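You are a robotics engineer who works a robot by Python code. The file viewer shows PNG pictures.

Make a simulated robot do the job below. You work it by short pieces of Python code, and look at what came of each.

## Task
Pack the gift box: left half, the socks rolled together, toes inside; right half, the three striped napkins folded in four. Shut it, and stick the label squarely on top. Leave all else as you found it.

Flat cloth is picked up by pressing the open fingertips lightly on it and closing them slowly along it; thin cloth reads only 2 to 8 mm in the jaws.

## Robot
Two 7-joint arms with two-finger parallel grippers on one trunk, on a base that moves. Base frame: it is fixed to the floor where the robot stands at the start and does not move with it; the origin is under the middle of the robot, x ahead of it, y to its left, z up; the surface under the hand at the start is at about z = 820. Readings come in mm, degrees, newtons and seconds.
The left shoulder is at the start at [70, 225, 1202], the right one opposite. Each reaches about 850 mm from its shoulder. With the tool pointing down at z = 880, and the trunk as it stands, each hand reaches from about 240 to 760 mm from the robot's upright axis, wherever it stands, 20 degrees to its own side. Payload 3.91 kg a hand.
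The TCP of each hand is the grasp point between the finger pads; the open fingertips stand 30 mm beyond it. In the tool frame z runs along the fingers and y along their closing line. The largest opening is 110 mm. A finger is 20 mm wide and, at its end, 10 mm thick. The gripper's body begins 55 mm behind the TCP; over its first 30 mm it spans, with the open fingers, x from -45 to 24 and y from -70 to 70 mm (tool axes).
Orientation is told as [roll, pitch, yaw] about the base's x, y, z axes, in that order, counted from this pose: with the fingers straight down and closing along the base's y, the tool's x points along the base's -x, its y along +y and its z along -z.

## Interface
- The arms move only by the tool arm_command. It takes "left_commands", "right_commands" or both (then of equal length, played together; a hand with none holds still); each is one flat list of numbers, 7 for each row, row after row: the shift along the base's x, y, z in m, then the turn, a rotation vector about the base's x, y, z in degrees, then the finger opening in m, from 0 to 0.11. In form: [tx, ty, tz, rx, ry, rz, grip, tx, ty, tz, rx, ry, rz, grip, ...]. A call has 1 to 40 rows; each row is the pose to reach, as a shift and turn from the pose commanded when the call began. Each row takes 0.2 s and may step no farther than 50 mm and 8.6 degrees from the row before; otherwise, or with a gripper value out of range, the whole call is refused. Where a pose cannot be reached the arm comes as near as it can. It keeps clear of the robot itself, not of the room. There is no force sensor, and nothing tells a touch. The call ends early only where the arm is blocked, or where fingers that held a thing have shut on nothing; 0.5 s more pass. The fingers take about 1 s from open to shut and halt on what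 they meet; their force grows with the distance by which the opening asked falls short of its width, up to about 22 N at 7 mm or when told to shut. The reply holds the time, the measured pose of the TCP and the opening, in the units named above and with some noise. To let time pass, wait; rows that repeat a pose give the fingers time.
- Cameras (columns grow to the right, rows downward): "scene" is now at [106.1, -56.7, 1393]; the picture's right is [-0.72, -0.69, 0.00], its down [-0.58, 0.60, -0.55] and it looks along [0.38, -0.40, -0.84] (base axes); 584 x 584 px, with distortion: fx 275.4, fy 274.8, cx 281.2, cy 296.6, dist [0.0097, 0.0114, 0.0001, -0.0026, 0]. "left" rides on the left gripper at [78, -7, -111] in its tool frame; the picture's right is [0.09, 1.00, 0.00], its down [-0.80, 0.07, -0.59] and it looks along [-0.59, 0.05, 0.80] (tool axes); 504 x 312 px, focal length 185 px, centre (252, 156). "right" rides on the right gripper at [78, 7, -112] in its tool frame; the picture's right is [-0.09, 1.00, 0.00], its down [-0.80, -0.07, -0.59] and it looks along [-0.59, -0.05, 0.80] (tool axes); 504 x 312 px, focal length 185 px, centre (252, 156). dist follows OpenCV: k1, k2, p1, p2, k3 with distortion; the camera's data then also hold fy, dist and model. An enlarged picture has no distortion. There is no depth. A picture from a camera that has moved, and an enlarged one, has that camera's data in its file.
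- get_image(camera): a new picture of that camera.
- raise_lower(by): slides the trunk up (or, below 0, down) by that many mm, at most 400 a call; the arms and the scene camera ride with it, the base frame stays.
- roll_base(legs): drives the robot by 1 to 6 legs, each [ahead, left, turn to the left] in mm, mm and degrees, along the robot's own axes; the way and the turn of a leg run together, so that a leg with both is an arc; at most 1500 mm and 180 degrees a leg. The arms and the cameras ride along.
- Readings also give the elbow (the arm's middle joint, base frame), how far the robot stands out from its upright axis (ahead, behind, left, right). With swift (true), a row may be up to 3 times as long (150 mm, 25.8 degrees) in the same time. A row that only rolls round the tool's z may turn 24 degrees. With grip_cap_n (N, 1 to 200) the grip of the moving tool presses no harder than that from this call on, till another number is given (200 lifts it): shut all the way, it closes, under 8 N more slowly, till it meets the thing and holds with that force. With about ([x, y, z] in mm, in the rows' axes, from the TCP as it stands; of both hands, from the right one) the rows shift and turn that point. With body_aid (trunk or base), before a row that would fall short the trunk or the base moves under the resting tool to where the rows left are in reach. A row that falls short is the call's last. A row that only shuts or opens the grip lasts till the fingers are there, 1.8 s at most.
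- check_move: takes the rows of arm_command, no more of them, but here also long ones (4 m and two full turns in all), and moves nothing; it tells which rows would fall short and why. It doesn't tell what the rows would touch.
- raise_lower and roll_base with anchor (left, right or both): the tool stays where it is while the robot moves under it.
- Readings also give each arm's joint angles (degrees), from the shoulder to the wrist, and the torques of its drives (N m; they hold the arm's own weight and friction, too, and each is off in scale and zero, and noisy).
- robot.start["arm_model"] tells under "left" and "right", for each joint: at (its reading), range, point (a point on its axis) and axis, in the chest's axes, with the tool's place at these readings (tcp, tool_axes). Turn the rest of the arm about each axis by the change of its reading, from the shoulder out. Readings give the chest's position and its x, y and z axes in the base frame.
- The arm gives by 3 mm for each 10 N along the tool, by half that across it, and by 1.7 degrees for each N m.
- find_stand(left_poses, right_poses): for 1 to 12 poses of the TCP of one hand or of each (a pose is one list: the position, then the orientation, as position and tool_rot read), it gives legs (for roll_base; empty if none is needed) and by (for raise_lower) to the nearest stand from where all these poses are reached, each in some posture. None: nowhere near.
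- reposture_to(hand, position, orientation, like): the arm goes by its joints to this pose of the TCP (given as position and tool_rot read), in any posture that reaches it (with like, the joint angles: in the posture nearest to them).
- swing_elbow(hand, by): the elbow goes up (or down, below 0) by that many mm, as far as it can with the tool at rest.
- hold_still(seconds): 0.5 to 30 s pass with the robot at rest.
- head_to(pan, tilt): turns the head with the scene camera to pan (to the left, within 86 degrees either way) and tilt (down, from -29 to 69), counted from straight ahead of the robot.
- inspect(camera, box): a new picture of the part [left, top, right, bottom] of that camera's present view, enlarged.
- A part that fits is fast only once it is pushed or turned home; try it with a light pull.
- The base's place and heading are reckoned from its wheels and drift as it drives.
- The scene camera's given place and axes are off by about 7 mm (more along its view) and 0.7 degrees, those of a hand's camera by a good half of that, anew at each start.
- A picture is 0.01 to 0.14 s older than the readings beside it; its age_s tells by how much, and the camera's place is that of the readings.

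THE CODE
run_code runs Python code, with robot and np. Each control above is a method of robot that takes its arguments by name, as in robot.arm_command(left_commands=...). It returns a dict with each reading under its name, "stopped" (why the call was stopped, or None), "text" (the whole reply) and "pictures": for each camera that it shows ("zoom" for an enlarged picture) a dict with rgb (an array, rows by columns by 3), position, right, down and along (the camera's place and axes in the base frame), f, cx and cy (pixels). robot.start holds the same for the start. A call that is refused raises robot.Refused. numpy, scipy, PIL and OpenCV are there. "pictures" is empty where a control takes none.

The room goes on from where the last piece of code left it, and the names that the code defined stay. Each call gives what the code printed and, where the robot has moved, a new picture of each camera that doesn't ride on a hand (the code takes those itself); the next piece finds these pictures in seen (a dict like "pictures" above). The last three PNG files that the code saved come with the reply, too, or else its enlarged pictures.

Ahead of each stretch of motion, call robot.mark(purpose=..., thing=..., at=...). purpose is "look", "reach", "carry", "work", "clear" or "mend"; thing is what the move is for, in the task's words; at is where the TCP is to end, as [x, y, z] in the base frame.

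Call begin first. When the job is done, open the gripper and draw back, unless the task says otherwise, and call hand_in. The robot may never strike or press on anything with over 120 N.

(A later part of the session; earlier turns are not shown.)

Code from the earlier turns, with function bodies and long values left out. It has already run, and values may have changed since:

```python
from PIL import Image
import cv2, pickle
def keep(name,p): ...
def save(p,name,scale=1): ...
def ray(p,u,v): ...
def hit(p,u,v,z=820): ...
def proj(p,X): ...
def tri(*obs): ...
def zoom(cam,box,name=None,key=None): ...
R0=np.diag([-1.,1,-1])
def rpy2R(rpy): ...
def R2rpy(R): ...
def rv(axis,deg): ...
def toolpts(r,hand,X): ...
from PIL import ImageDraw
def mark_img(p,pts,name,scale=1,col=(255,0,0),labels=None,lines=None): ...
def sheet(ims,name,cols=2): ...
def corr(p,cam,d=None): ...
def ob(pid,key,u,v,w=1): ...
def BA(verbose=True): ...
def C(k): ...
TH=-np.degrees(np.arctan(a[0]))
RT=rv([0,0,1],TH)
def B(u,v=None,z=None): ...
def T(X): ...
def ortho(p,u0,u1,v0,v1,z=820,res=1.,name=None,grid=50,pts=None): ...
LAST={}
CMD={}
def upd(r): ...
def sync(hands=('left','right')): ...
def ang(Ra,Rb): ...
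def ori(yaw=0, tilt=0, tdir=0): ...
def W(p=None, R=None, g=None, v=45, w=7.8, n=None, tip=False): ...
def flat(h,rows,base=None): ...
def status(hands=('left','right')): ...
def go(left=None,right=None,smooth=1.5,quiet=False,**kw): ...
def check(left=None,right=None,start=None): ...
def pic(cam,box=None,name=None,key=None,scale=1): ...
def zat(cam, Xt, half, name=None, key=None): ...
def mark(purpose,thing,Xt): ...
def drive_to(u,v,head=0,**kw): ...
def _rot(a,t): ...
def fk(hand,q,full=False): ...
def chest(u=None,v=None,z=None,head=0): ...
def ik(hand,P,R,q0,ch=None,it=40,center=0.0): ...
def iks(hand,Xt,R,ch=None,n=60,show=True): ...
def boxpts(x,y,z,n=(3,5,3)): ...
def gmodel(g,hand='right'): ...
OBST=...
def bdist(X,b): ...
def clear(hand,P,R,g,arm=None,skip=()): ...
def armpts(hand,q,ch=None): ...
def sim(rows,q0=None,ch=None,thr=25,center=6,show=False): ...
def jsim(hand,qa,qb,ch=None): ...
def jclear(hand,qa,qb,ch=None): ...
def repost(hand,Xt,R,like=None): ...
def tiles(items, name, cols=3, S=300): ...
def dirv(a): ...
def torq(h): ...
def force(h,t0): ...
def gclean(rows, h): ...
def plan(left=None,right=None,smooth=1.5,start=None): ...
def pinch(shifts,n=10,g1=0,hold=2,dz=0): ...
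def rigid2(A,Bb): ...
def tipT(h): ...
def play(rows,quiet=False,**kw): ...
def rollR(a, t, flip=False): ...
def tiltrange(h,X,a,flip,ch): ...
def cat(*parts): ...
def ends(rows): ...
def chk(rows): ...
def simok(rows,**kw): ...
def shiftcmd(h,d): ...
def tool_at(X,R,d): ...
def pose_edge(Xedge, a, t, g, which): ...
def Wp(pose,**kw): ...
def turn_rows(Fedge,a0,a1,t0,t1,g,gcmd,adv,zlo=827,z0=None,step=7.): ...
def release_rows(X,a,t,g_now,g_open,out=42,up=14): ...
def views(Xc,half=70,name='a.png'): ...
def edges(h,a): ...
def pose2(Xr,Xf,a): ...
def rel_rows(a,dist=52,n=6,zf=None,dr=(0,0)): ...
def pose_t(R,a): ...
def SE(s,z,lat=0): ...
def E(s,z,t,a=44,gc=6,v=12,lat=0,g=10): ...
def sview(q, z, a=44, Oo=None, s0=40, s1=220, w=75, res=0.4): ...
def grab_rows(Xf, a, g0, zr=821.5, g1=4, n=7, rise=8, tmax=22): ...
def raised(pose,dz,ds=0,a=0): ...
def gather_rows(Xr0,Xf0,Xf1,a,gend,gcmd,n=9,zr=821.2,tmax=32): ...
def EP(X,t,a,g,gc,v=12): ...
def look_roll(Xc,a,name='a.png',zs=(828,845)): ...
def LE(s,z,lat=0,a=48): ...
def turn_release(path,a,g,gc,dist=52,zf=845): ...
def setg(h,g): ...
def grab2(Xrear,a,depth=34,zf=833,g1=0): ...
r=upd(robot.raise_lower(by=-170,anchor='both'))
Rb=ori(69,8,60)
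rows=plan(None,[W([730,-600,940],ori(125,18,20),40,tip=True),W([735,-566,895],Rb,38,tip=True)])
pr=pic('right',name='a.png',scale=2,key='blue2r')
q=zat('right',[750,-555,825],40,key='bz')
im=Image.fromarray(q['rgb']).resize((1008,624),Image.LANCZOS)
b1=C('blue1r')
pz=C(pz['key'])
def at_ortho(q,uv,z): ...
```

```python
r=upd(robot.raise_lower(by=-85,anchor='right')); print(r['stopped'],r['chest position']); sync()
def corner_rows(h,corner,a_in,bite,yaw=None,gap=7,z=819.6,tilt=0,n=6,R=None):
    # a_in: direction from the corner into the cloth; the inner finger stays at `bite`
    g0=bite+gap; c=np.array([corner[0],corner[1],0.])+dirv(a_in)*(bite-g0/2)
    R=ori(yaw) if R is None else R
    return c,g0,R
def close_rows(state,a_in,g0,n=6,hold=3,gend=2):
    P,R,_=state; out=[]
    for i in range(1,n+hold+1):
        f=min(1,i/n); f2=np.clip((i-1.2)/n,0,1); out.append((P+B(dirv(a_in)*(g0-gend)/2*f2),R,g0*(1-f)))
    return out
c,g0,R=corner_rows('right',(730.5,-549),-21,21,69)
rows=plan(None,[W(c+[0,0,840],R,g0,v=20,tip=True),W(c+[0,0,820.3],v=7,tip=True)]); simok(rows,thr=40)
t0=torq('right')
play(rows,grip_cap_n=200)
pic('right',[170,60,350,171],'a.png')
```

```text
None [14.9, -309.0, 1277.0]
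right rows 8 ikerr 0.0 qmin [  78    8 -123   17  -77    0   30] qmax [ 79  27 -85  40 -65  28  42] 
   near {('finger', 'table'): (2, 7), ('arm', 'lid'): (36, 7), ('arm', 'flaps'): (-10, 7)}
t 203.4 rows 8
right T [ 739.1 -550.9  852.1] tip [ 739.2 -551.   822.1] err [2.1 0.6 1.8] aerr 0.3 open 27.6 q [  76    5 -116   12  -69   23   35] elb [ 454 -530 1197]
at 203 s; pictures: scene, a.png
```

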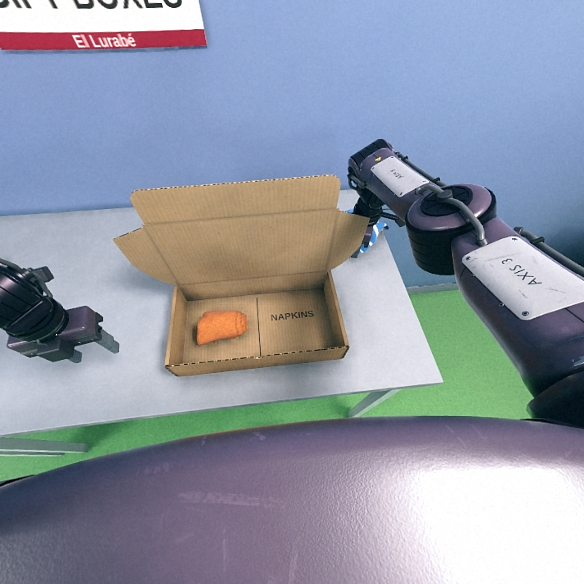

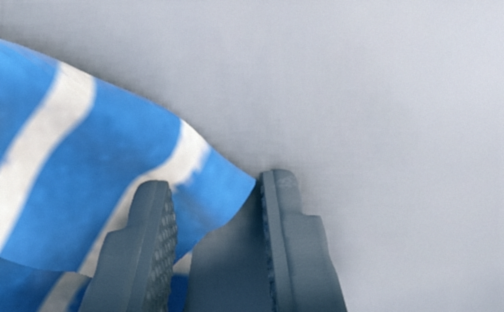

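```python
def simok(rows,allow=(),**kw):
    out=sim(rows,**kw)
    for h,rr in rows.items():
        q=np.array(LAST[h+'_joint angles'])
        for P,R,g in rr:
            q,e,_,_=ik(h,P,R,q,center=6)
            for k,d in clear(h,P,R,g,armpts(h,q)).items():
                if d<(-3 if k==('finger','table') else 5) and k not in allow and k[1] not in allow: raise RuntimeError(f'clearance {h} {k} {d:.0f}')
    if not chk(rows): raise RuntimeError('reach')
    return out
q=zat('scene',[627,-490,1050],130)
mark_img(q,B(np.array([[627,-437,1097],[627,-507,1066],[627,-508,987],[625,-448,898],[422,-449,898]])),'a.png')
print(armpts('right',LAST['right_joint angles']), force('right',t0))
q=pic('scene'); mark_img(q,B(np.array([[627,-71,1097],[628,-1,1066],[422,-60,898],[422,-449,898]])),'b.png',scale=1.5)
```

```text
[[ 454.75 -525.29 1197.62]
 [ 727.55 -519.58 1112.97]
 [ 735.01 -548.43 1044.13]] [ 2.   -2.99 -3.83]
at 203 s; pictures: a.png, b.png
```

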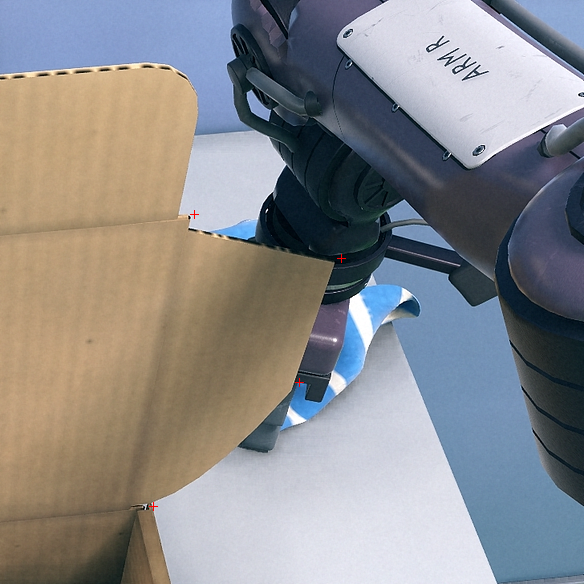

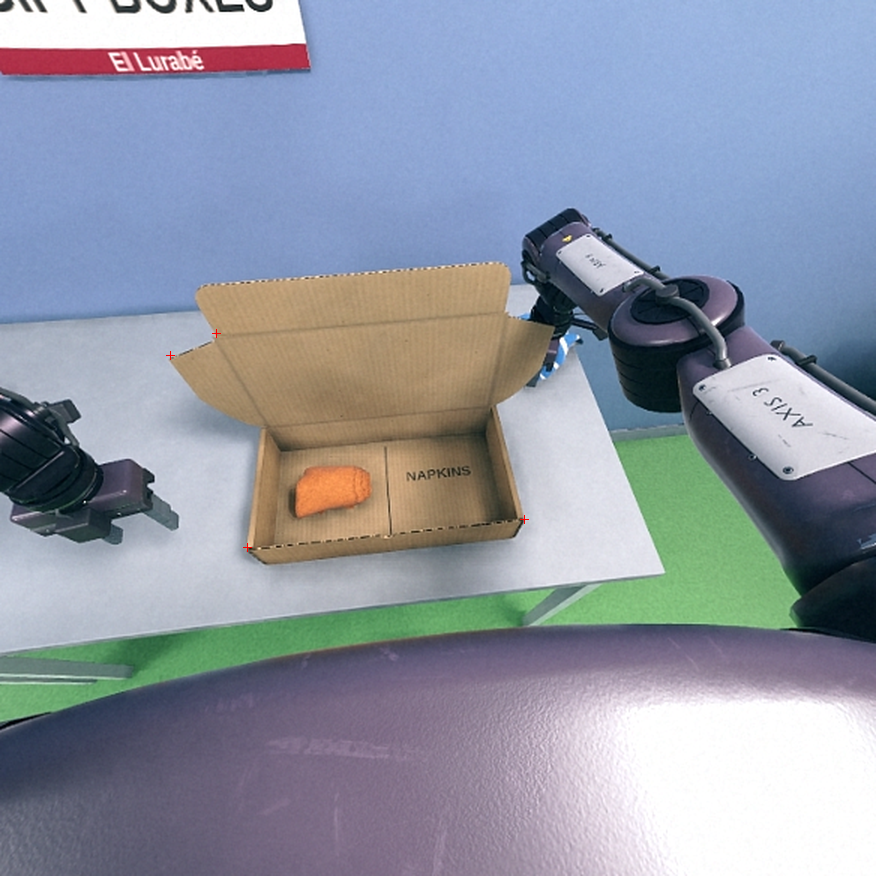

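```python
t0=torq('right')
go(None,[W(tipT('right')+[-1,0,-2.5],n=2,tip=True)],smooth=0); print(force('right',t0))
mark('work','the blue striped napkin',tipT('right')+[0,0,30])
play({'right':close_rows(CMD['right'],-21,28)})
pic('right',[170,60,350,171],'a.png')
```

```text
t 204.1 rows 2
right T [ 738.9 -551.   851.8] tip [ 739.2 -551.   821.8] err [2.9 0.6 4. ] aerr 0.6 open 27.6 q [  78    8 -117   18  -67   22   39] elb [ 455 -545 1205]
[-0.17 -0.57 -4.48]
t 206.5 rows 9
right T [ 749.6 -554.9  852.1] tip [ 749.7 -554.8  822.1] err [1.5 1.3 4.3] aerr 0.2 open 2.2 q [  78    4 -139   16  -57   42   50] elb [ 455 -529 1201]
at 207 s; pictures: scene, a.png
```

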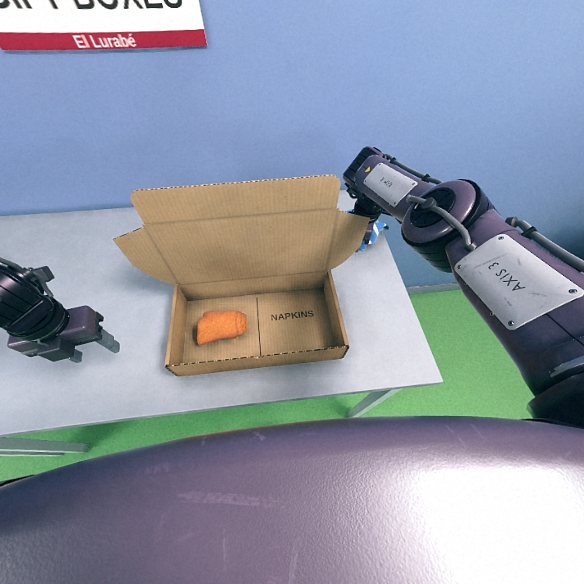

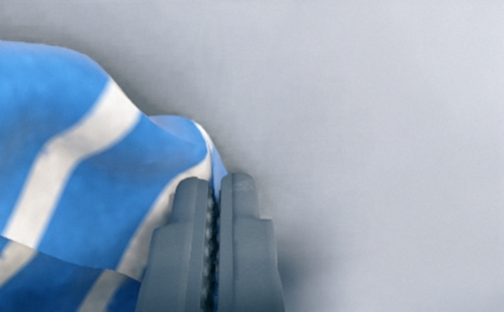

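```python
def holdR(h,inward=45,fwd=0,flip=False):
    # closing along u; camera outward (or inward if flip); fingers lean toward the other hand, and forward
    s=1 if h=='right' else -1
    yaw=(90 if h=='right' else 270)
    if flip: yaw=360-yaw
    return rv(B(0,-1,0),fwd)@rv(B(1,0,0),s*inward)@rv([0,0,1],TH+yaw)@R0
def reach(h,X,R,ch,tip=True):
    best=None
    for j7 in(-130,-40,40,130):
        for seed in([100,30,-120,100,-55,5,j7],[70,50,-90,110,-40,0,j7],[130,50,-130,100,-40,0,j7]):
            s=ik(h,B(X)-R[:,2]*30*tip,R,seed,ch,center=6)
            if s[1]<1: return s[0].round().astype(int).tolist()
    return None
print(T(holdR('right')[:,2]),T(holdR('left',45,30)[:,2]))
for z in(1280,1350,1420):
    ch=chest(110,200,z); print('trunk',z)
    for nm,X,inw,fw in(('hang',[500,170,1320],60,30),('hang',[500,170,1320],45,45),('spread',[450,60,1140],45,20),('far',[640,60,970],40,0),('land',[470,60,828],30,-20),('land',[520,60,828],30,20)):
        print('  ',nm,X,inw,fw,[reach('right',X,holdR('right',inw,fw,f),ch) for f in(False,True)])
```

```text
[ 0.    0.71 -0.71] [ 0.35 -0.71 -0.61]
trunk 1280
   hang [500, 170, 1320] 60 30 [[82, 68, -41, 133, -53, 26, 72], [124, 75, -89, 134, -35, 29, -103]]
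   hang [500, 170, 1320] 45 45 [[111, 67, -61, 140, -58, 13, 76], [134, 70, -87, 141, -48, 15, -102]]
   spread [450, 60, 1140] 45 20 [None, None]
   far [640, 60, 970] 40 0 [[83, 53, -94, 88, -56, 29, 40], [95, 52, -112, 90, -44, 33, -133]]
   land [470, 60, 828] 30 -20 [[71, 53, -104, 97, -55, 20, 48], [81, 51, -118, 99, -46, 24, -127]]
   land [520, 60, 828] 30 20 [[39, 67, -77, 115, -30, -13, 19], [79, 64, -125, 115, -15, -10, -151]]
trunk 1350
   hang [500, 170, 1320] 60 30 [[72, 74, -46, 138, -44, 20, 65], [117, 79, -95, 139, -31, 22, -112]]
   hang [500, 170, 1320] 45 45 [None, None]
   spread [450, 60, 1140] 45 20 [None, None]
   far [640, 60, 970] 40 0 [[75, 49, -95, 81, -50, 27, 35], [87, 48, -114, 84, -37, 32, -136]]
   land [470, 60, 828] 30 -20 [[63, 46, -105, 86, -50, 20, 42], [73, 44, -120, 88, -40, 24, -131]]
   land [520, 60, 828] 30 20 [[31, 60, -77, 103, -24, -11, 11], [70, 56, -127, 104, -5, -8, -153]]
trunk 1420
   hang [500, 170, 1320] 60 30 [[62, 78, -53, 140, -36, 14, 54], [108, 80, -103, 140, -26, 15, -124]]
   hang [500, 170, 1320] 45 45 [None, None]
   spread [450, 60, 1140] 45 20 [[52, 96, -76, 140, -30, 10, 32], [98, 97, -119, 140, -36, 10, -150]]
   far [640, 60, 970] 40 0 [[68, 44, -96, 72, -46, 27, 30], [79, 43, -116, 75, -30, 33, -138]]
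   land [470, 60, 828] 30 -20 [[55, 38, -105, 71, -46, 22, 36], [64, 36, -122, 73, -34, 27, -134]]
   land [520, 60, 828] 30 20 [[25, 52, -75, 89, -19, -7, 3], [61, 47, -128, 90, 3, -4, -153]]
at 207 s; pictures: none, as the robot has not moved
```

```python
shiftcmd('right',(1.5,1,0))
rows=plan(None,[W([745,-575,880],ori(69,5,30),v=20,tip=True),W([725,-620,1020],ori(75,20,20),v=35,tip=True),W([680,-630,1230],holdR('right',20,50),v=40,tip=True),
  W([590,-540,1320],holdR('right',40,50),v=35,tip=True),W([530,-320,1335],holdR('right',62,32),v=35,tip=True)],smooth=2.5)
simok(rows,thr=60,allow=(('arm','flaps'),))
mark('carry','the blue striped napkin',[530,-320,1335])
play(rows)
pic('left',name='a.png',scale=2)
```

```text
right rows 26 ikerr 0.0 qmin [  79    5 -142   18  -66    3   22] qmax [117  87 -76 124 -38  43  70] 
   near {('finger', 'table'): (4, 0), ('body', 'flaps'): (44, 5), ('arm', 'lid'): (29, 0), ('arm', 'flaps'): (-20, 0)}
t 213.5 rows 26
right T [ 522.6 -348.2 1345.5] tip [ 530.  -321.6 1333.6] err [ 0.1 -1.7 -1.4] aerr 0.2 open 2.2 q [119  70 -86 125 -34  30  72] elb [ 272 -793 1339]
at 214 s; pictures: scene, a.png
```

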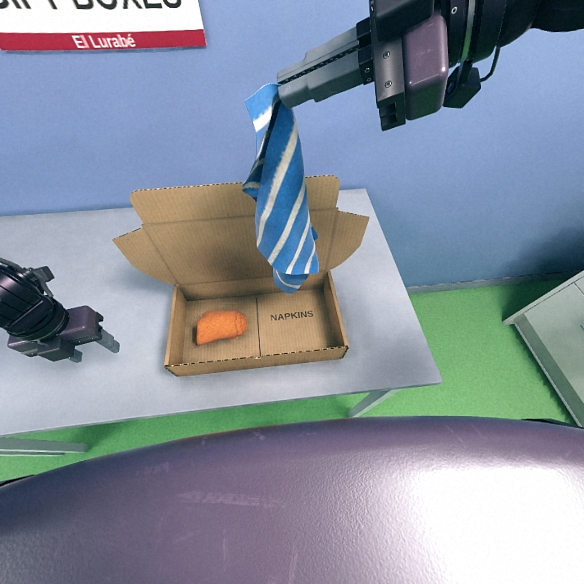

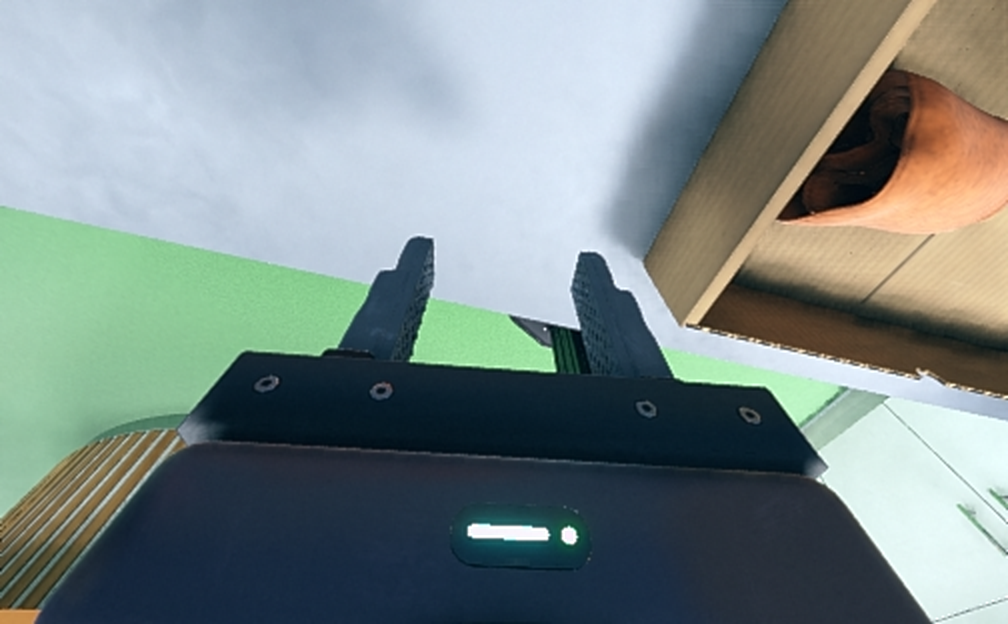

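```python
shiftcmd('right',(0.1,-1.7,-1.4))
def sideR(az,elev=0,cam_up=True):
    # fingers point toward table azimuth az, raised by elev; closing line horizontal; camera above or below
    z=dirv(az)*np.cos(np.radians(elev))+np.array([0,0,np.sin(np.radians(elev))])
    x=np.array([0,0,1.])-z*z[2]; x/=np.linalg.norm(x); x=x if cam_up else -x
    return RT@np.array([x,np.cross(z,x),z]).T
for cu in(True,False):
    print(cu,[reach('left',[526,-100,1060],sideR(az,0,cu),None) for az in(-30,-60,-90,-120)])
print(LAST['left_joint angles'])
Rl=sideR(-70,0,True)
rows=plan([W([480,-20,1020],ori(130,40,-70),50,tip=True),W([465,-120,1100],Rl,50,tip=True)]); simok(rows,thr=60)
```

```text
True [[76, 89, -141, 135, 52, 4, -130], [82, 93, -128, 120, 24, 38, -117], [72, 79, -106, 99, 9, 70, -116], [93, 50, -126, 74, -40, 101, -162]]
False [[60, 89, -125, 135, 52, 5, 50], [55, 93, -102, 120, 27, 38, 64], [33, 78, -58, 99, -19, 69, 47], [98, 38, -142, 68, -63, 113, -14]]
[86.7, 83.9, -96.6, 121.9, -81.7, -5.3, -42.3]
left rows 18 ikerr 0.0 qmin [  69   84 -110  122  -81   -5 -120] qmax [ 88 109 -88 130  12  47 -44] 
   near {}
at 216 s; pictures: scene
```

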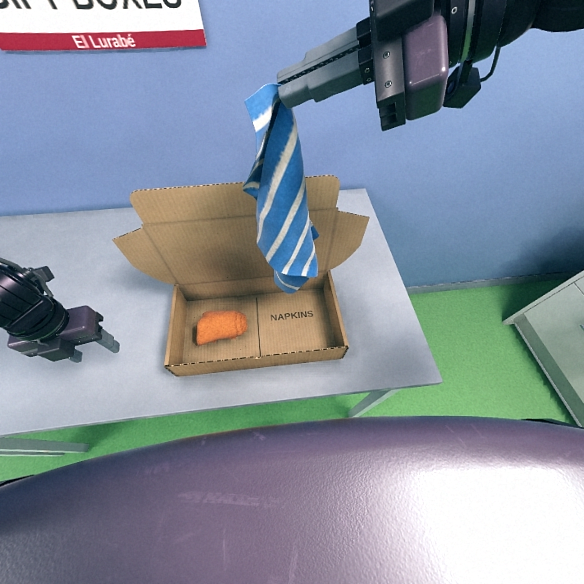

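```python
Rl=sideR(-70,0,False)
rows=plan([W([470,-10,1000],ori(245,35,-70),50,tip=True),W([470,-130,1050],Rl,50,tip=True)]); simok(rows,thr=60)
mark('reach','the blue napkin\'s second corner',[500,380,1050])
play(rows)
r=drive_to(85,250); upd(robot.head_to(pan=0,tilt=38)); sync(); status()
pl=pic('left',name='a.png',scale=2); ps=zat('scene',[520,230,1120],200,'b.png')
```

```text
left rows 19 ikerr 0.0 qmin [  62   84 -112  121  -81   -4  -40] qmax [ 89 101 -91 125  20  46  57] 
   near {}
t 220.7 rows 19
left T [ 458.6 -102.3 1049.6] tip [ 468.8 -130.6 1049.4] err [-1.1 -0.5 -0.4] aerr 0.4 open 49.6 q [  78   96 -126  124   16   46   56] elb [ 153  231 1269]
base [ 86.2 258.    0. ] -0.1 None [470.0, 260.0, 590.0, 570.0]
left T [ 448.1  450.7 1049.8] tip [ 458.5  422.5 1049.6] err [0. 0. 0.] aerr 0.0 open 49.6 q [  79   96 -126  124   16   46   55] elb [ 139  782 1269]
right T [ 513.4  205.3 1345.7] tip [ 520.6  231.9 1333.8] err [0. 0. 0.] aerr 0.0 open 2.2 q [119  69 -86 125 -34  30  72] elb [ 267 -242 1339]
at 226 s; pictures: scene, a.png, b.png
```

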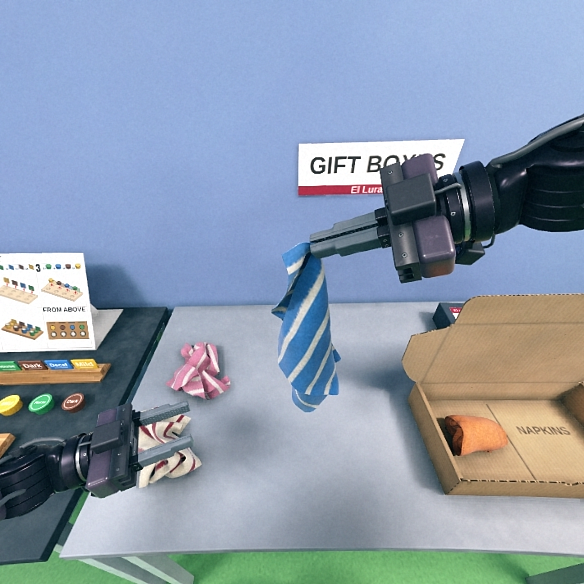

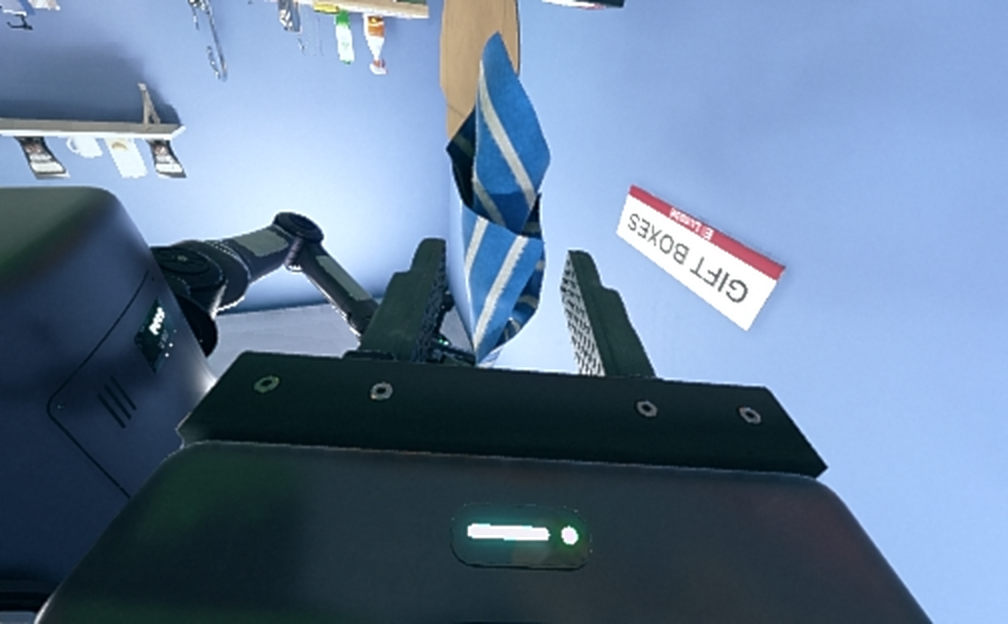

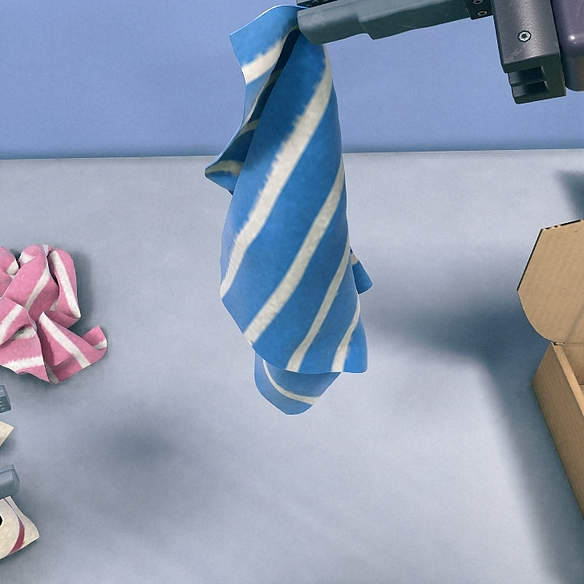

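```python
def rot180(q):
    p=dict(q); H,Wd=q['rgb'].shape[:2]; p['rgb']=np.ascontiguousarray(q['rgb'][::-1,::-1]); p['cx']=Wd-q['cx'];p['cy']=H-q['cy'];p['right']=-q['right'];p['down']=-q['down']; return p
def up(q,k):
    p=dict(q); H,Wd=q['rgb'].shape[:2]; p['rgb']=cv2.resize(q['rgb'],(int(Wd*k),int(H*k)),interpolation=cv2.INTER_CUBIC); p['f']=q['f']*k;p['cx']=q['cx']*k;p['cy']=q['cy']*k
    if 'fy' in p: p['fy']=q['fy']*k
    return p
def crop(q,box):
    p=dict(q); l,t,r_,b_=box; p['rgb']=np.ascontiguousarray(q['rgb'][t:b_,l:r_]); p['cx']=q['cx']-l;p['cy']=q['cy']-t; return p
def mosaic(cam,box,k,n=(1,1)):
    # sharp enlargement of box by k from several enlarged tiles
    base=pic(cam); l,t,r_,b_=box; Wd,H=int((r_-l)*k),int((b_-t)*k)
    out=dict(base); out.pop('dist',None); out.pop('fy',None); out.update(f=base['f']*k,cx=(base['cx']-l)*k,cy=(base['cy']-t)*k)
    img=np.zeros((H,Wd,3),np.uint8); Hh,Ww=base['rgb'].shape[:2]
    tw,th=Ww/k*0.92,Hh/k*0.92; nx=int(np.ceil((r_-l)/tw)); ny=int(np.ceil((b_-t)/th))
    for i in range(nx):
        for j in range(ny):
            cx=l+(i+.5)*(r_-l)/nx; cy=t+(j+.5)*(b_-t)/ny; hw,hh=Ww/k/2,Hh/k/2
            cx=np.clip(cx,hw,Ww-hw); cy=np.clip(cy,hh,Hh-hh)
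            q=pic(cam,[cx-hw,cy-hh,cx+hw,cy+hh]); s=out['f']/q['f']
            M=np.array([[s,0,out['cx']-s*q['cx']+(s-1)/2],[0,s,out['cy']-s*q['cy']+(s-1)/2]])
            w_=cv2.warpAffine(q['rgb'],M,(Wd,H),flags=cv2.INTER_CUBIC); m=cv2.warpAffine(np.ones(q['rgb'].shape[:2],np.uint8)*255,M,(Wd,H))
            m=cv2.erode(m,np.ones((5,5),np.uint8))>250; img[m]=w_[m]
    out['rgb']=img; return out
def gridimg(q,step=50,gamma=1.0):
    a=q['rgb'] if gamma==1 else (255*(q['rgb']/255.)**gamma).astype(np.uint8)
    im=Image.fromarray(a); d=ImageDraw.Draw(im,'RGBA')
    for x in range(0,im.width,step): d.line([x,0,x,6],fill=(255,0,0)); d.text((x+2,4),str(x),fill=(255,0,0)) if x%100==0 else None
    for y in range(0,im.height,step): d.line([0,y,6,y],fill=(255,0,0)); d.text((8,y-5),str(y),fill=(255,0,0)) if y%100==0 else None
    return im
QL=rot180(mosaic('left',[200,5,300,190],5)); QS=mosaic('scene',[255,235,365,420],5)
gridimg(QL,gamma=0.7).save('a.png'); gridimg(QS).save('b.png')
```

```text
at 228 s; pictures: a.png, b.png
```

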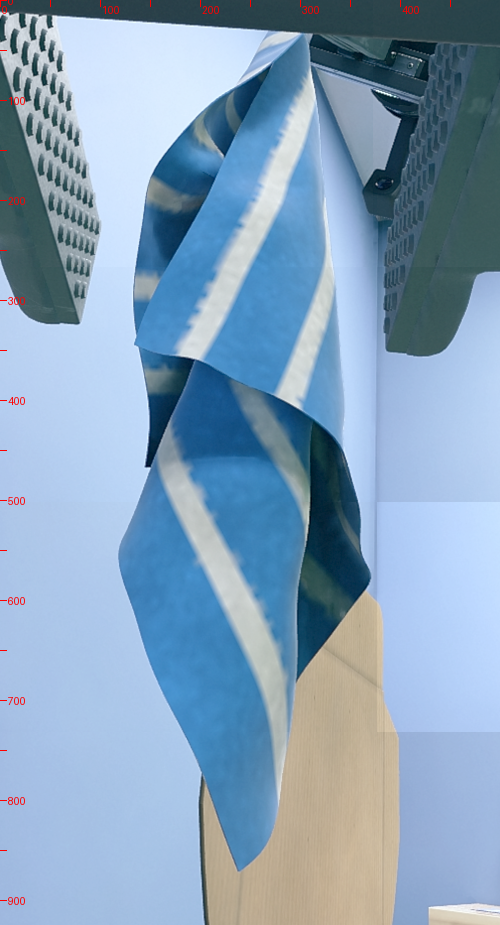

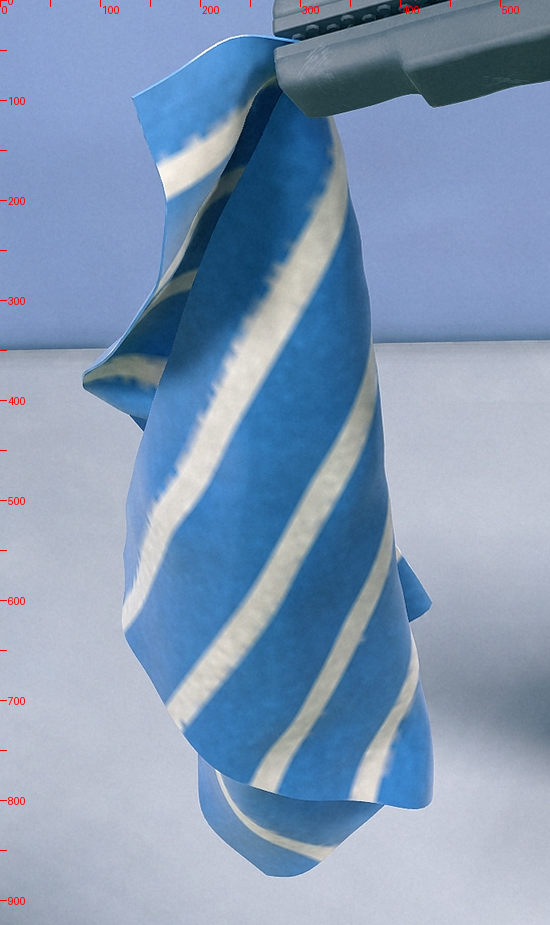

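```python
def t2(a_,b_,A=None,Bq=None):
    X,e=tri((A or QL,*a_),(Bq or QS,*b_)); return np.round(T(X),1),e
for nm,x,y in(('s1',(190,357),(124,620)),('s2',(291,402),(177,718)),('corner',(135,345),(125,545)),('bottom',(238,871),(275,877)),('other',(147,466),(431,606)),('s4',(370,578),(400,806))): print(nm,t2(x,y))
o,d=ray(QL,135,345); L=[o+d*t for t in np.linspace(250,400,7)]; print(np.round(T(np.array(L)))); print(np.round(proj(QS,L)))
```

```text
s1 (array([ 535.7,  276.2, 1109.4]), [0.4, 0.4])
s2 (array([ 503.6,  258.7, 1098.6]), [0.2, 0.2])
corner (array([ 560.5,  274.8, 1117.7]), [1.2, 1.2])
bottom (array([523. , 219. , 966.4]), [1.8, 1.8])
other (array([ 576.7,  175.3, 1093.5]), [22.0, 22.0])
s4 (array([ 494.1,  182.5, 1059.8]), [0.4, 0.4])
[[ 517.  351. 1077.]
 [ 528.  331. 1088.]
 [ 539.  311. 1098.]
 [ 550.  291. 1108.]
 [ 561.  271. 1119.]
 [ 573.  251. 1129.]
 [ 584.  231. 1139.]]
[[-89. 724.]
 [-32. 678.]
 [ 25. 633.]
 [ 82. 588.]
 [138. 544.]
 [193. 500.]
 [248. 456.]]
at 228 s; pictures: none, as the robot has not moved
```

```python
for x in((232,95),(197,130),(150,192),(135,285),(148,380),(147,466)):
    print(x,[(y,t2(x,y)[0],t2(x,y)[1][0]) for y in((165,290),(86,378),(133,415),(402,555),(431,606)) if t2(x,y)[1][0]<6])
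Rr0=CMD['right'][1]
for rot in(45,60,75):
    for X in([470,230,1260],[500,280,1260],[440,280,1260]):
        Rn=rv([0,0,1],rot)@Rr0; Cn=np.array(X)+rv([0,0,1],rot)@(np.array([560,275,1118])-tipT('right'))
        print(rot,X,reach('right',X,Rn,None),np.round(Cn),[reach('left',Cn,sideR(az,0,False),None) for az in(-105,-120)])
```

```text
(232, 95) [((165, 290), array([ 541.2,  260.6, 1246.6]), 1.4), ((86, 378), array([ 529.9,  284. , 1224.1]), 0.9)]
(197, 130) [((165, 290), array([ 558.1,  259.2, 1232.1]), 2.9), ((86, 378), array([ 544.8,  283.9, 1209.7]), 2.3)]
(150, 192) [((133, 415), array([ 562.5,  273.9, 1182.9]), 3.1)]
(135, 285) []
(148, 380) []
(147, 466) []
45 [470, 230, 1260] [88, 50, -64, 103, -68, 61, 16] [ 467.  288. 1044.] [[42, 57, -64, 103, -37, 56, 37], [51, 41, -63, 83, -77, 62, 8]]
45 [500, 280, 1260] [87, 38, -61, 93, -73, 55, 13] [ 497.  338. 1044.] [[46, 57, -63, 94, -48, 63, 29], [69, 41, -86, 72, -82, 78, -6]]
45 [440, 280, 1260] [79, 44, -53, 109, -67, 52, 26] [ 437.  338. 1044.] [[45, 68, -72, 108, -30, 62, 37], [52, 51, -67, 91, -75, 67, 6]]
60 [470, 230, 1260] [106, 38, -88, 88, -81, 78, -12] [ 452.  286. 1044.] [[42, 59, -67, 106, -33, 55, 39], [48, 42, -60, 88, -76, 60, 11]]
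60 [500, 280, 1260] [107, 26, -90, 76, -82, 79, -15] [ 482.  336. 1044.] [[45, 60, -65, 98, -42, 63, 32], [63, 43, -77, 77, -82, 72, -3]]
60 [440, 280, 1260] [92, 35, -68, 95, -77, 66, 4] [ 422.  336. 1044.] [[45, 71, -74, 111, -27, 61, 38], [48, 54, -64, 95, -72, 65, 9]]
75 [470, 230, 1260] [132, 15, -133, 80, -66, 111, -34] [ 439.  279. 1044.] [[43, 61, -69, 109, -30, 53, 40], [45, 43, -58, 92, -73, 58, 14]]
75 [500, 280, 1260] [126, 7, -130, 68, -62, 113, -27] [ 469.  329. 1044.] [[44, 62, -66, 102, -38, 61, 35], [57, 45, -70, 81, -80, 68, 1]]
75 [440, 280, 1260] [119, 19, -107, 81, -81, 95, -29] [ 409.  329. 1044.] [[46, 72, -77, 114, -24, 59, 39], [48, 56, -66, 100, -65, 65, 14]]
at 228 s; pictures: none, as the robot has not moved
```

```python
Rn=rv([0,0,1],55)@Rr0
rows=plan([W([500,400,1065],sideR(-110,0,False),40,tip=True,n=10)],[W([480,250,1275],Rn,tip=True)],smooth=2.5); simok(rows,thr=60)
mark('reach','the blue napkin\'s second corner',[470,320,1065])
play(rows)
upd(robot.hold_still(seconds=1))
def hang_views(Xc,half=120,k=4):
    global QL,QS
    out=[]
    for cam in('left','scene'):
        p=pic(cam); Hh,Ww=p['rgb'].shape[:2]; X=B(np.array(Xc,float)); uv=proj(p,X)[0]; s=half*p['f']/((X-p['position'])@p['along'])
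        kk=min(6,400/s); box=[max(0,int(uv[0]-s*.75)),max(0,int(uv[1]-s)),min(Ww,int(uv[0]+s*.75)),min(Hh,int(uv[1]+s))]
        q=mosaic(cam,box,kk)
        if q['down'][2]>0 and cam!='scene': q=rot180(q)
        out.append(q)
    QL,QS=out; gridimg(QL,gamma=0.75).save('a.png'); gridimg(QS).save('b.png')
hang_views([470,290,1060])
```

```text
left rows 13 ikerr 0.0 qmin [  65   64 -120   92  -22   46   44] qmax [ 76  94 -98 123  17  81  58] 
   near {}
right rows 13 ikerr 0.0 qmin [109  44 -98  96 -40  31  25] qmax [117  69 -86 124 -32  78  70] 
   near {}
t 231.3 rows 13
left T [ 510.3  428.6 1064.8] tip [ 500.2  400.3 1064.9] err [ 0.1  0.4 -0.2] aerr 0.4 open 39.7 q [  84   65 -117   94    5   81   62] elb [ 296  746 1255]
right T [ 497.9  229.  1286.6] tip [ 480.2  250.2 1274.8] err [ 0.3  0.2 -0.3] aerr 0.2 open 2.2 q [ 115   45 -101   98  -32   78   31] elb [ 366 -165 1369]
at 233 s; pictures: scene, a.png, b.png
```

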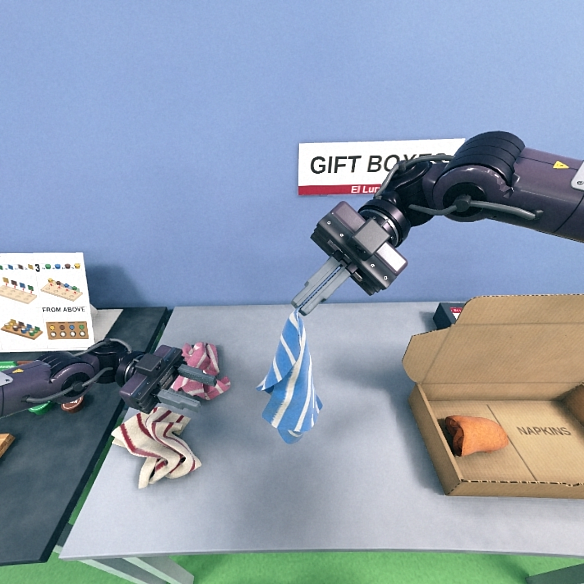

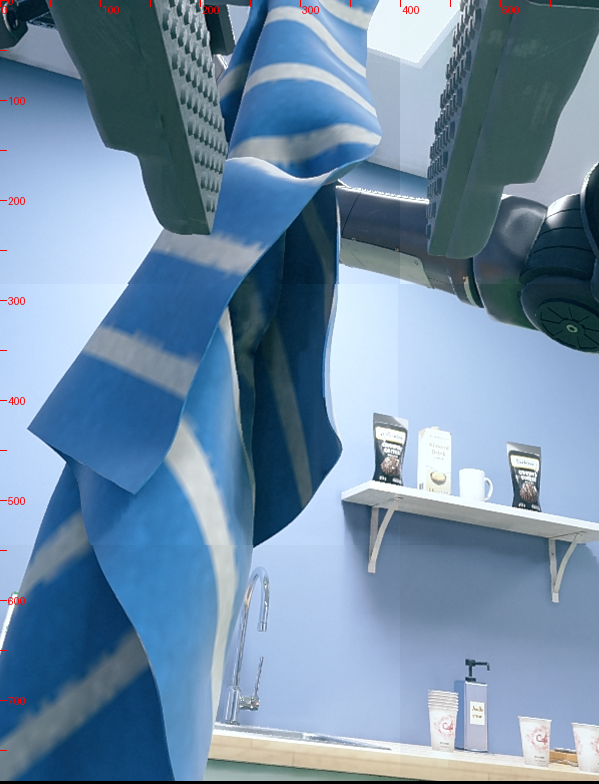

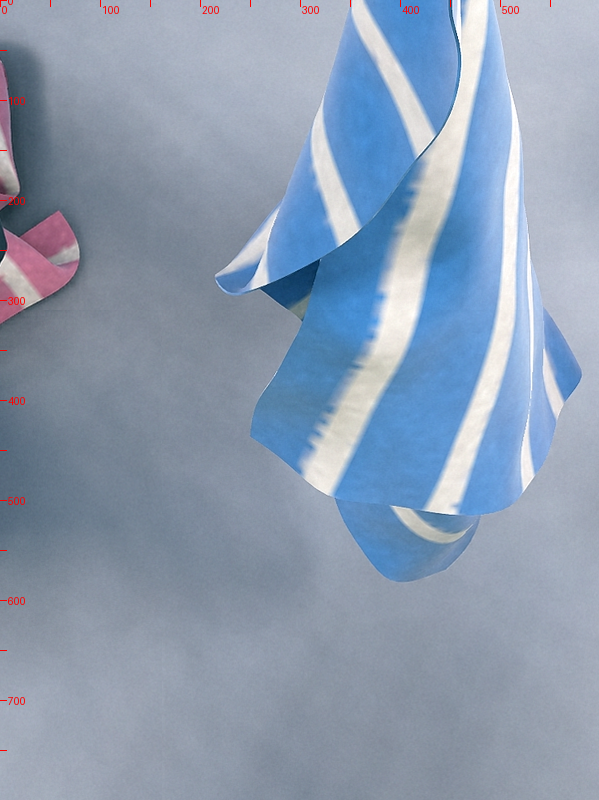

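```python
for nm,x,y in(('C1',(342,452),(251,436)),('s1',(304,503),(317,486)),('edge',(329,390),(279,368)),('edge2',(335,310),(303,320)),('fold',(381,148),(216,277))): print(nm,t2(x,y))
o,d=ray(QL,135,493); L=[o+d*t for t in np.linspace(200,330,6)]; print(np.round(T(np.array(L)))); print(np.round(proj(QS,L)))
o,d=ray(QL,326,370); L=[o+d*t for t in np.linspace(230,290,5)]; print(np.round(T(np.array(L)))); print(np.round(proj(QS,L)))
```

```text
C1 (array([ 464.2,  307.4, 1044.1]), [3.8, 3.8])
s1 (array([ 461.2,  286.4, 1031.5]), [2.1, 2.1])
edge (array([ 469.9,  298.5, 1064.6]), [7.8, 7.8])
edge2 (array([ 467.3,  289.6, 1093.6]), [8.2, 8.2])
fold (array([ 456.8,  309.2, 1143.5]), [1.8, 1.8])
[[ 517.  334. 1020.]
 [ 514.  309. 1024.]
 [ 511.  283. 1028.]
 [ 507.  258. 1032.]
 [ 504.  232. 1037.]
 [ 501.  207. 1041.]]
[[182. 335.]
 [256. 336.]
 [331. 338.]
 [407. 339.]
 [485. 340.]
 [565. 341.]]
[[ 472.  323. 1059.]
 [ 468.  309. 1063.]
 [ 463.  295. 1068.]
 [ 459.  282. 1072.]
 [ 454.  268. 1077.]]
[[197. 400.]
 [240. 405.]
 [284. 411.]
 [329. 418.]
 [376. 424.]]
at 233 s; pictures: none, as the robot has not moved
```

```python
def pair(Xc,half=45,hand='left'):
    global QL,QS
    a_=zat(hand,Xc,half); QS=zat('scene',Xc,half)
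    QL=up(a_,584/312); QL=crop(QL,[170,0,770,584])
    if QL['down'][2]>0.3: QL=rot180(QL)
    sheet([gridimg(QL,gamma=0.7),gridimg(QS)],'a.png')
pair([464,300,1050])
```

```text
at 233 s; pictures: a.png
```

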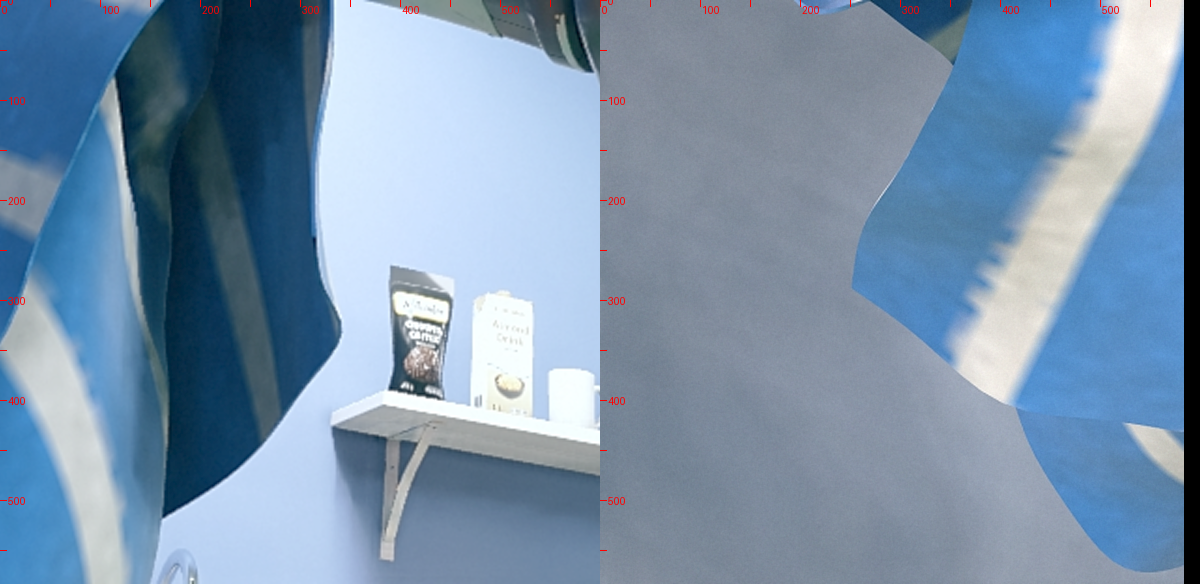

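```python
for nm,x,y in(('C1',(313,237),(252,288)),('s1',(335,312),(385,392)),('edge',(316,140),(279,200)),('edge',(324,70),(330,110))): print(nm,t2(x,y))
```

```text
C1 (array([ 463.2,  305.8, 1056.5]), [1.2, 1.2])
s1 (array([ 450.3,  285.2, 1051.4]), [2.0, 2.0])
edge (array([ 464.7,  301.1, 1074.4]), [1.2, 1.2])
edge (array([ 464.8,  293. , 1091.7]), [4.8, 4.8])
at 233 s; pictures: none, as the robot has not moved
```

```python
def air_grab(h,tip,R,g=26,back=45):
    z=T(R[:,2]); tip=np.array(tip,float)
    ws=[W(tip-z*back,R,g,v=25,tip=True),W(tip,v=12,tip=True)]
    rows=plan(**{h:ws}); simok(rows,thr=40); return rows
rows=air_grab('left',[453,285,1064],sideR(-116,0,False))
mark('reach','the blue napkin\'s second corner',[466,312,1064])
play(rows)
pair([457,293,1062],50)
```

```text
left rows 9 ikerr 0.0 qmin [  75   56 -116   94  -11   67   52] qmax [  84   64 -104  102    2   80   60] 
   near {}
t 235.2 rows 9
left T [ 466.2  311.6 1063.7] tip [ 453.   284.6 1063.7] err [ 0.1 -0.4 -0.3] aerr 0.1 open 25.7 q [  83   55 -116  103    3   67   60] elb [ 339  717 1245]
at 235 s; pictures: scene, a.png
```

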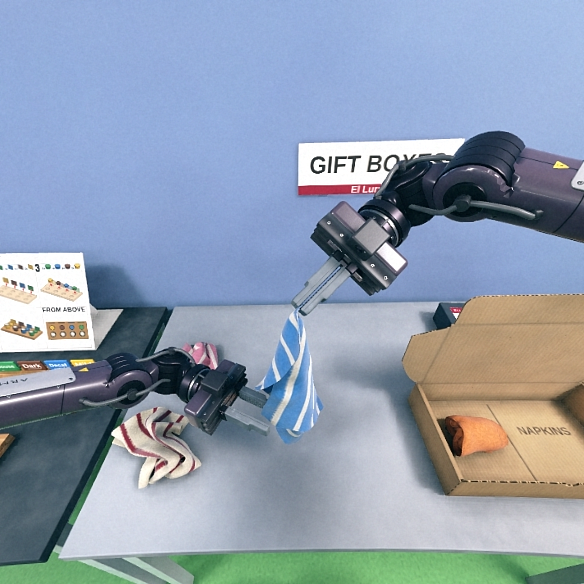

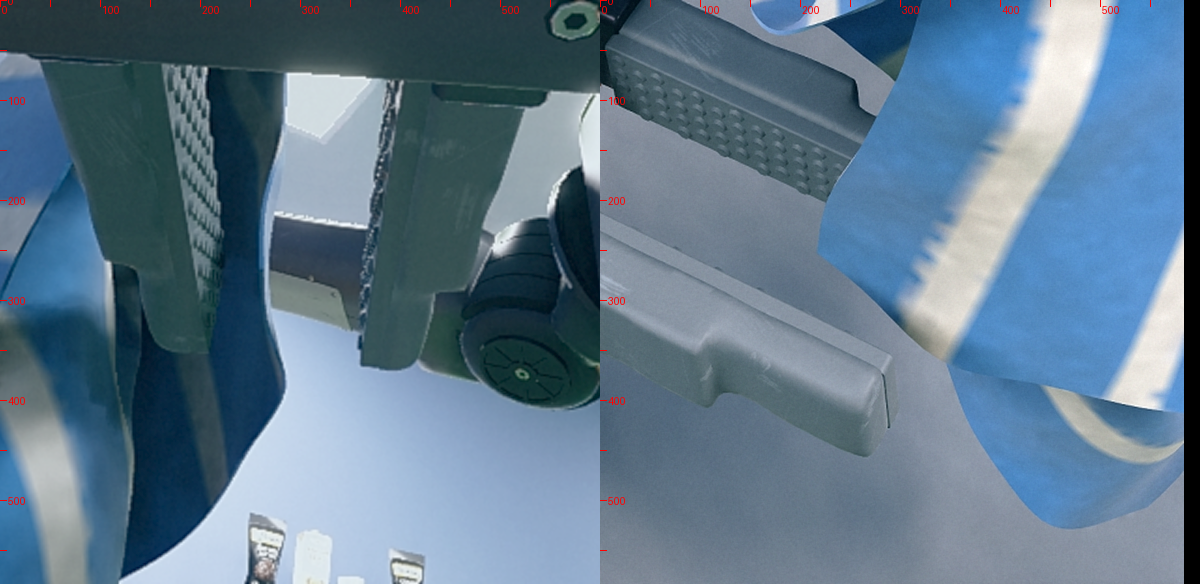

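```python
def shut(h,n=3): P,R,g=CMD[h]; return {h:[(P,R,0.)]*n}
mark('work','the blue striped napkin',[466,312,1064])
play(shut('left',4))
assert LAST['left_opening']>0.5
rows=plan([W([500,335,1110],holdR('left',60,10),v=25,tip=True),W([540,365,1170],holdR('left',25,25),v=25,tip=True)],
          [W([510,195,1240],holdR('right',58,25),v=25,tip=True),W([540,160,1185],holdR('right',50,25),v=25,tip=True)],smooth=2)
print([round(np.linalg.norm((a_[0]+30*a_[1][:,2])-(b_[0]+30*b_[1][:,2]))) for a_,b_ in zip(rows['left'],rows['right'])])
simok(rows,thr=60)
mark('work','the blue striped napkin',[540,365,1190])
play(rows)
QS=mosaic('scene',[170,260,430,500],3.5); gridimg(QS).save('a.png'); pic('left',name='b.png',scale=1.5); pic('right',name='c.png',scale=1.5)
```

```text
t 237.6 rows 4
left T [ 465.9  311.5 1063.9] tip [ 452.8  284.5 1064. ] err [-0.2 -0.5 -0.1] aerr 0.2 open 1.9 q [  82   55 -116  103    3   67   60] elb [ 339  717 1245]
[213, 208, 201, 195, 191, 188, 187, 188, 188, 186, 186, 189, 196, 203, 206]
left rows 15 ikerr 0.0 qmin [  82   56 -114  104  -68   11   54] qmax [116  77 -87 130  -1  66  70] 
   near {}
right rows 15 ikerr 0.0 qmin [ 101   46 -100   98  -45   24   31] qmax [114  78 -84 130 -34  77  63] 
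   near {}
t 241.6 rows 15
left T [ 528.6  376.9 1194.9] tip [ 539.9  364.2 1170.2] err [ 0.1 -0.8  0.3] aerr 0.3 open 1.9 q [ 134   61 -109  130  -58   14   72] elb [ 275  736 1386]
right T [ 531.7  136.6 1202.3] tip [ 539.9  159.7 1184.9] err [-0.1 -0.4 -0.2] aerr 0.3 open 2.2 q [110  78 -95 128 -43  24  56] elb [ 237 -257 1305]
at 243 s; pictures: scene, a.png, b.png, c.png
```

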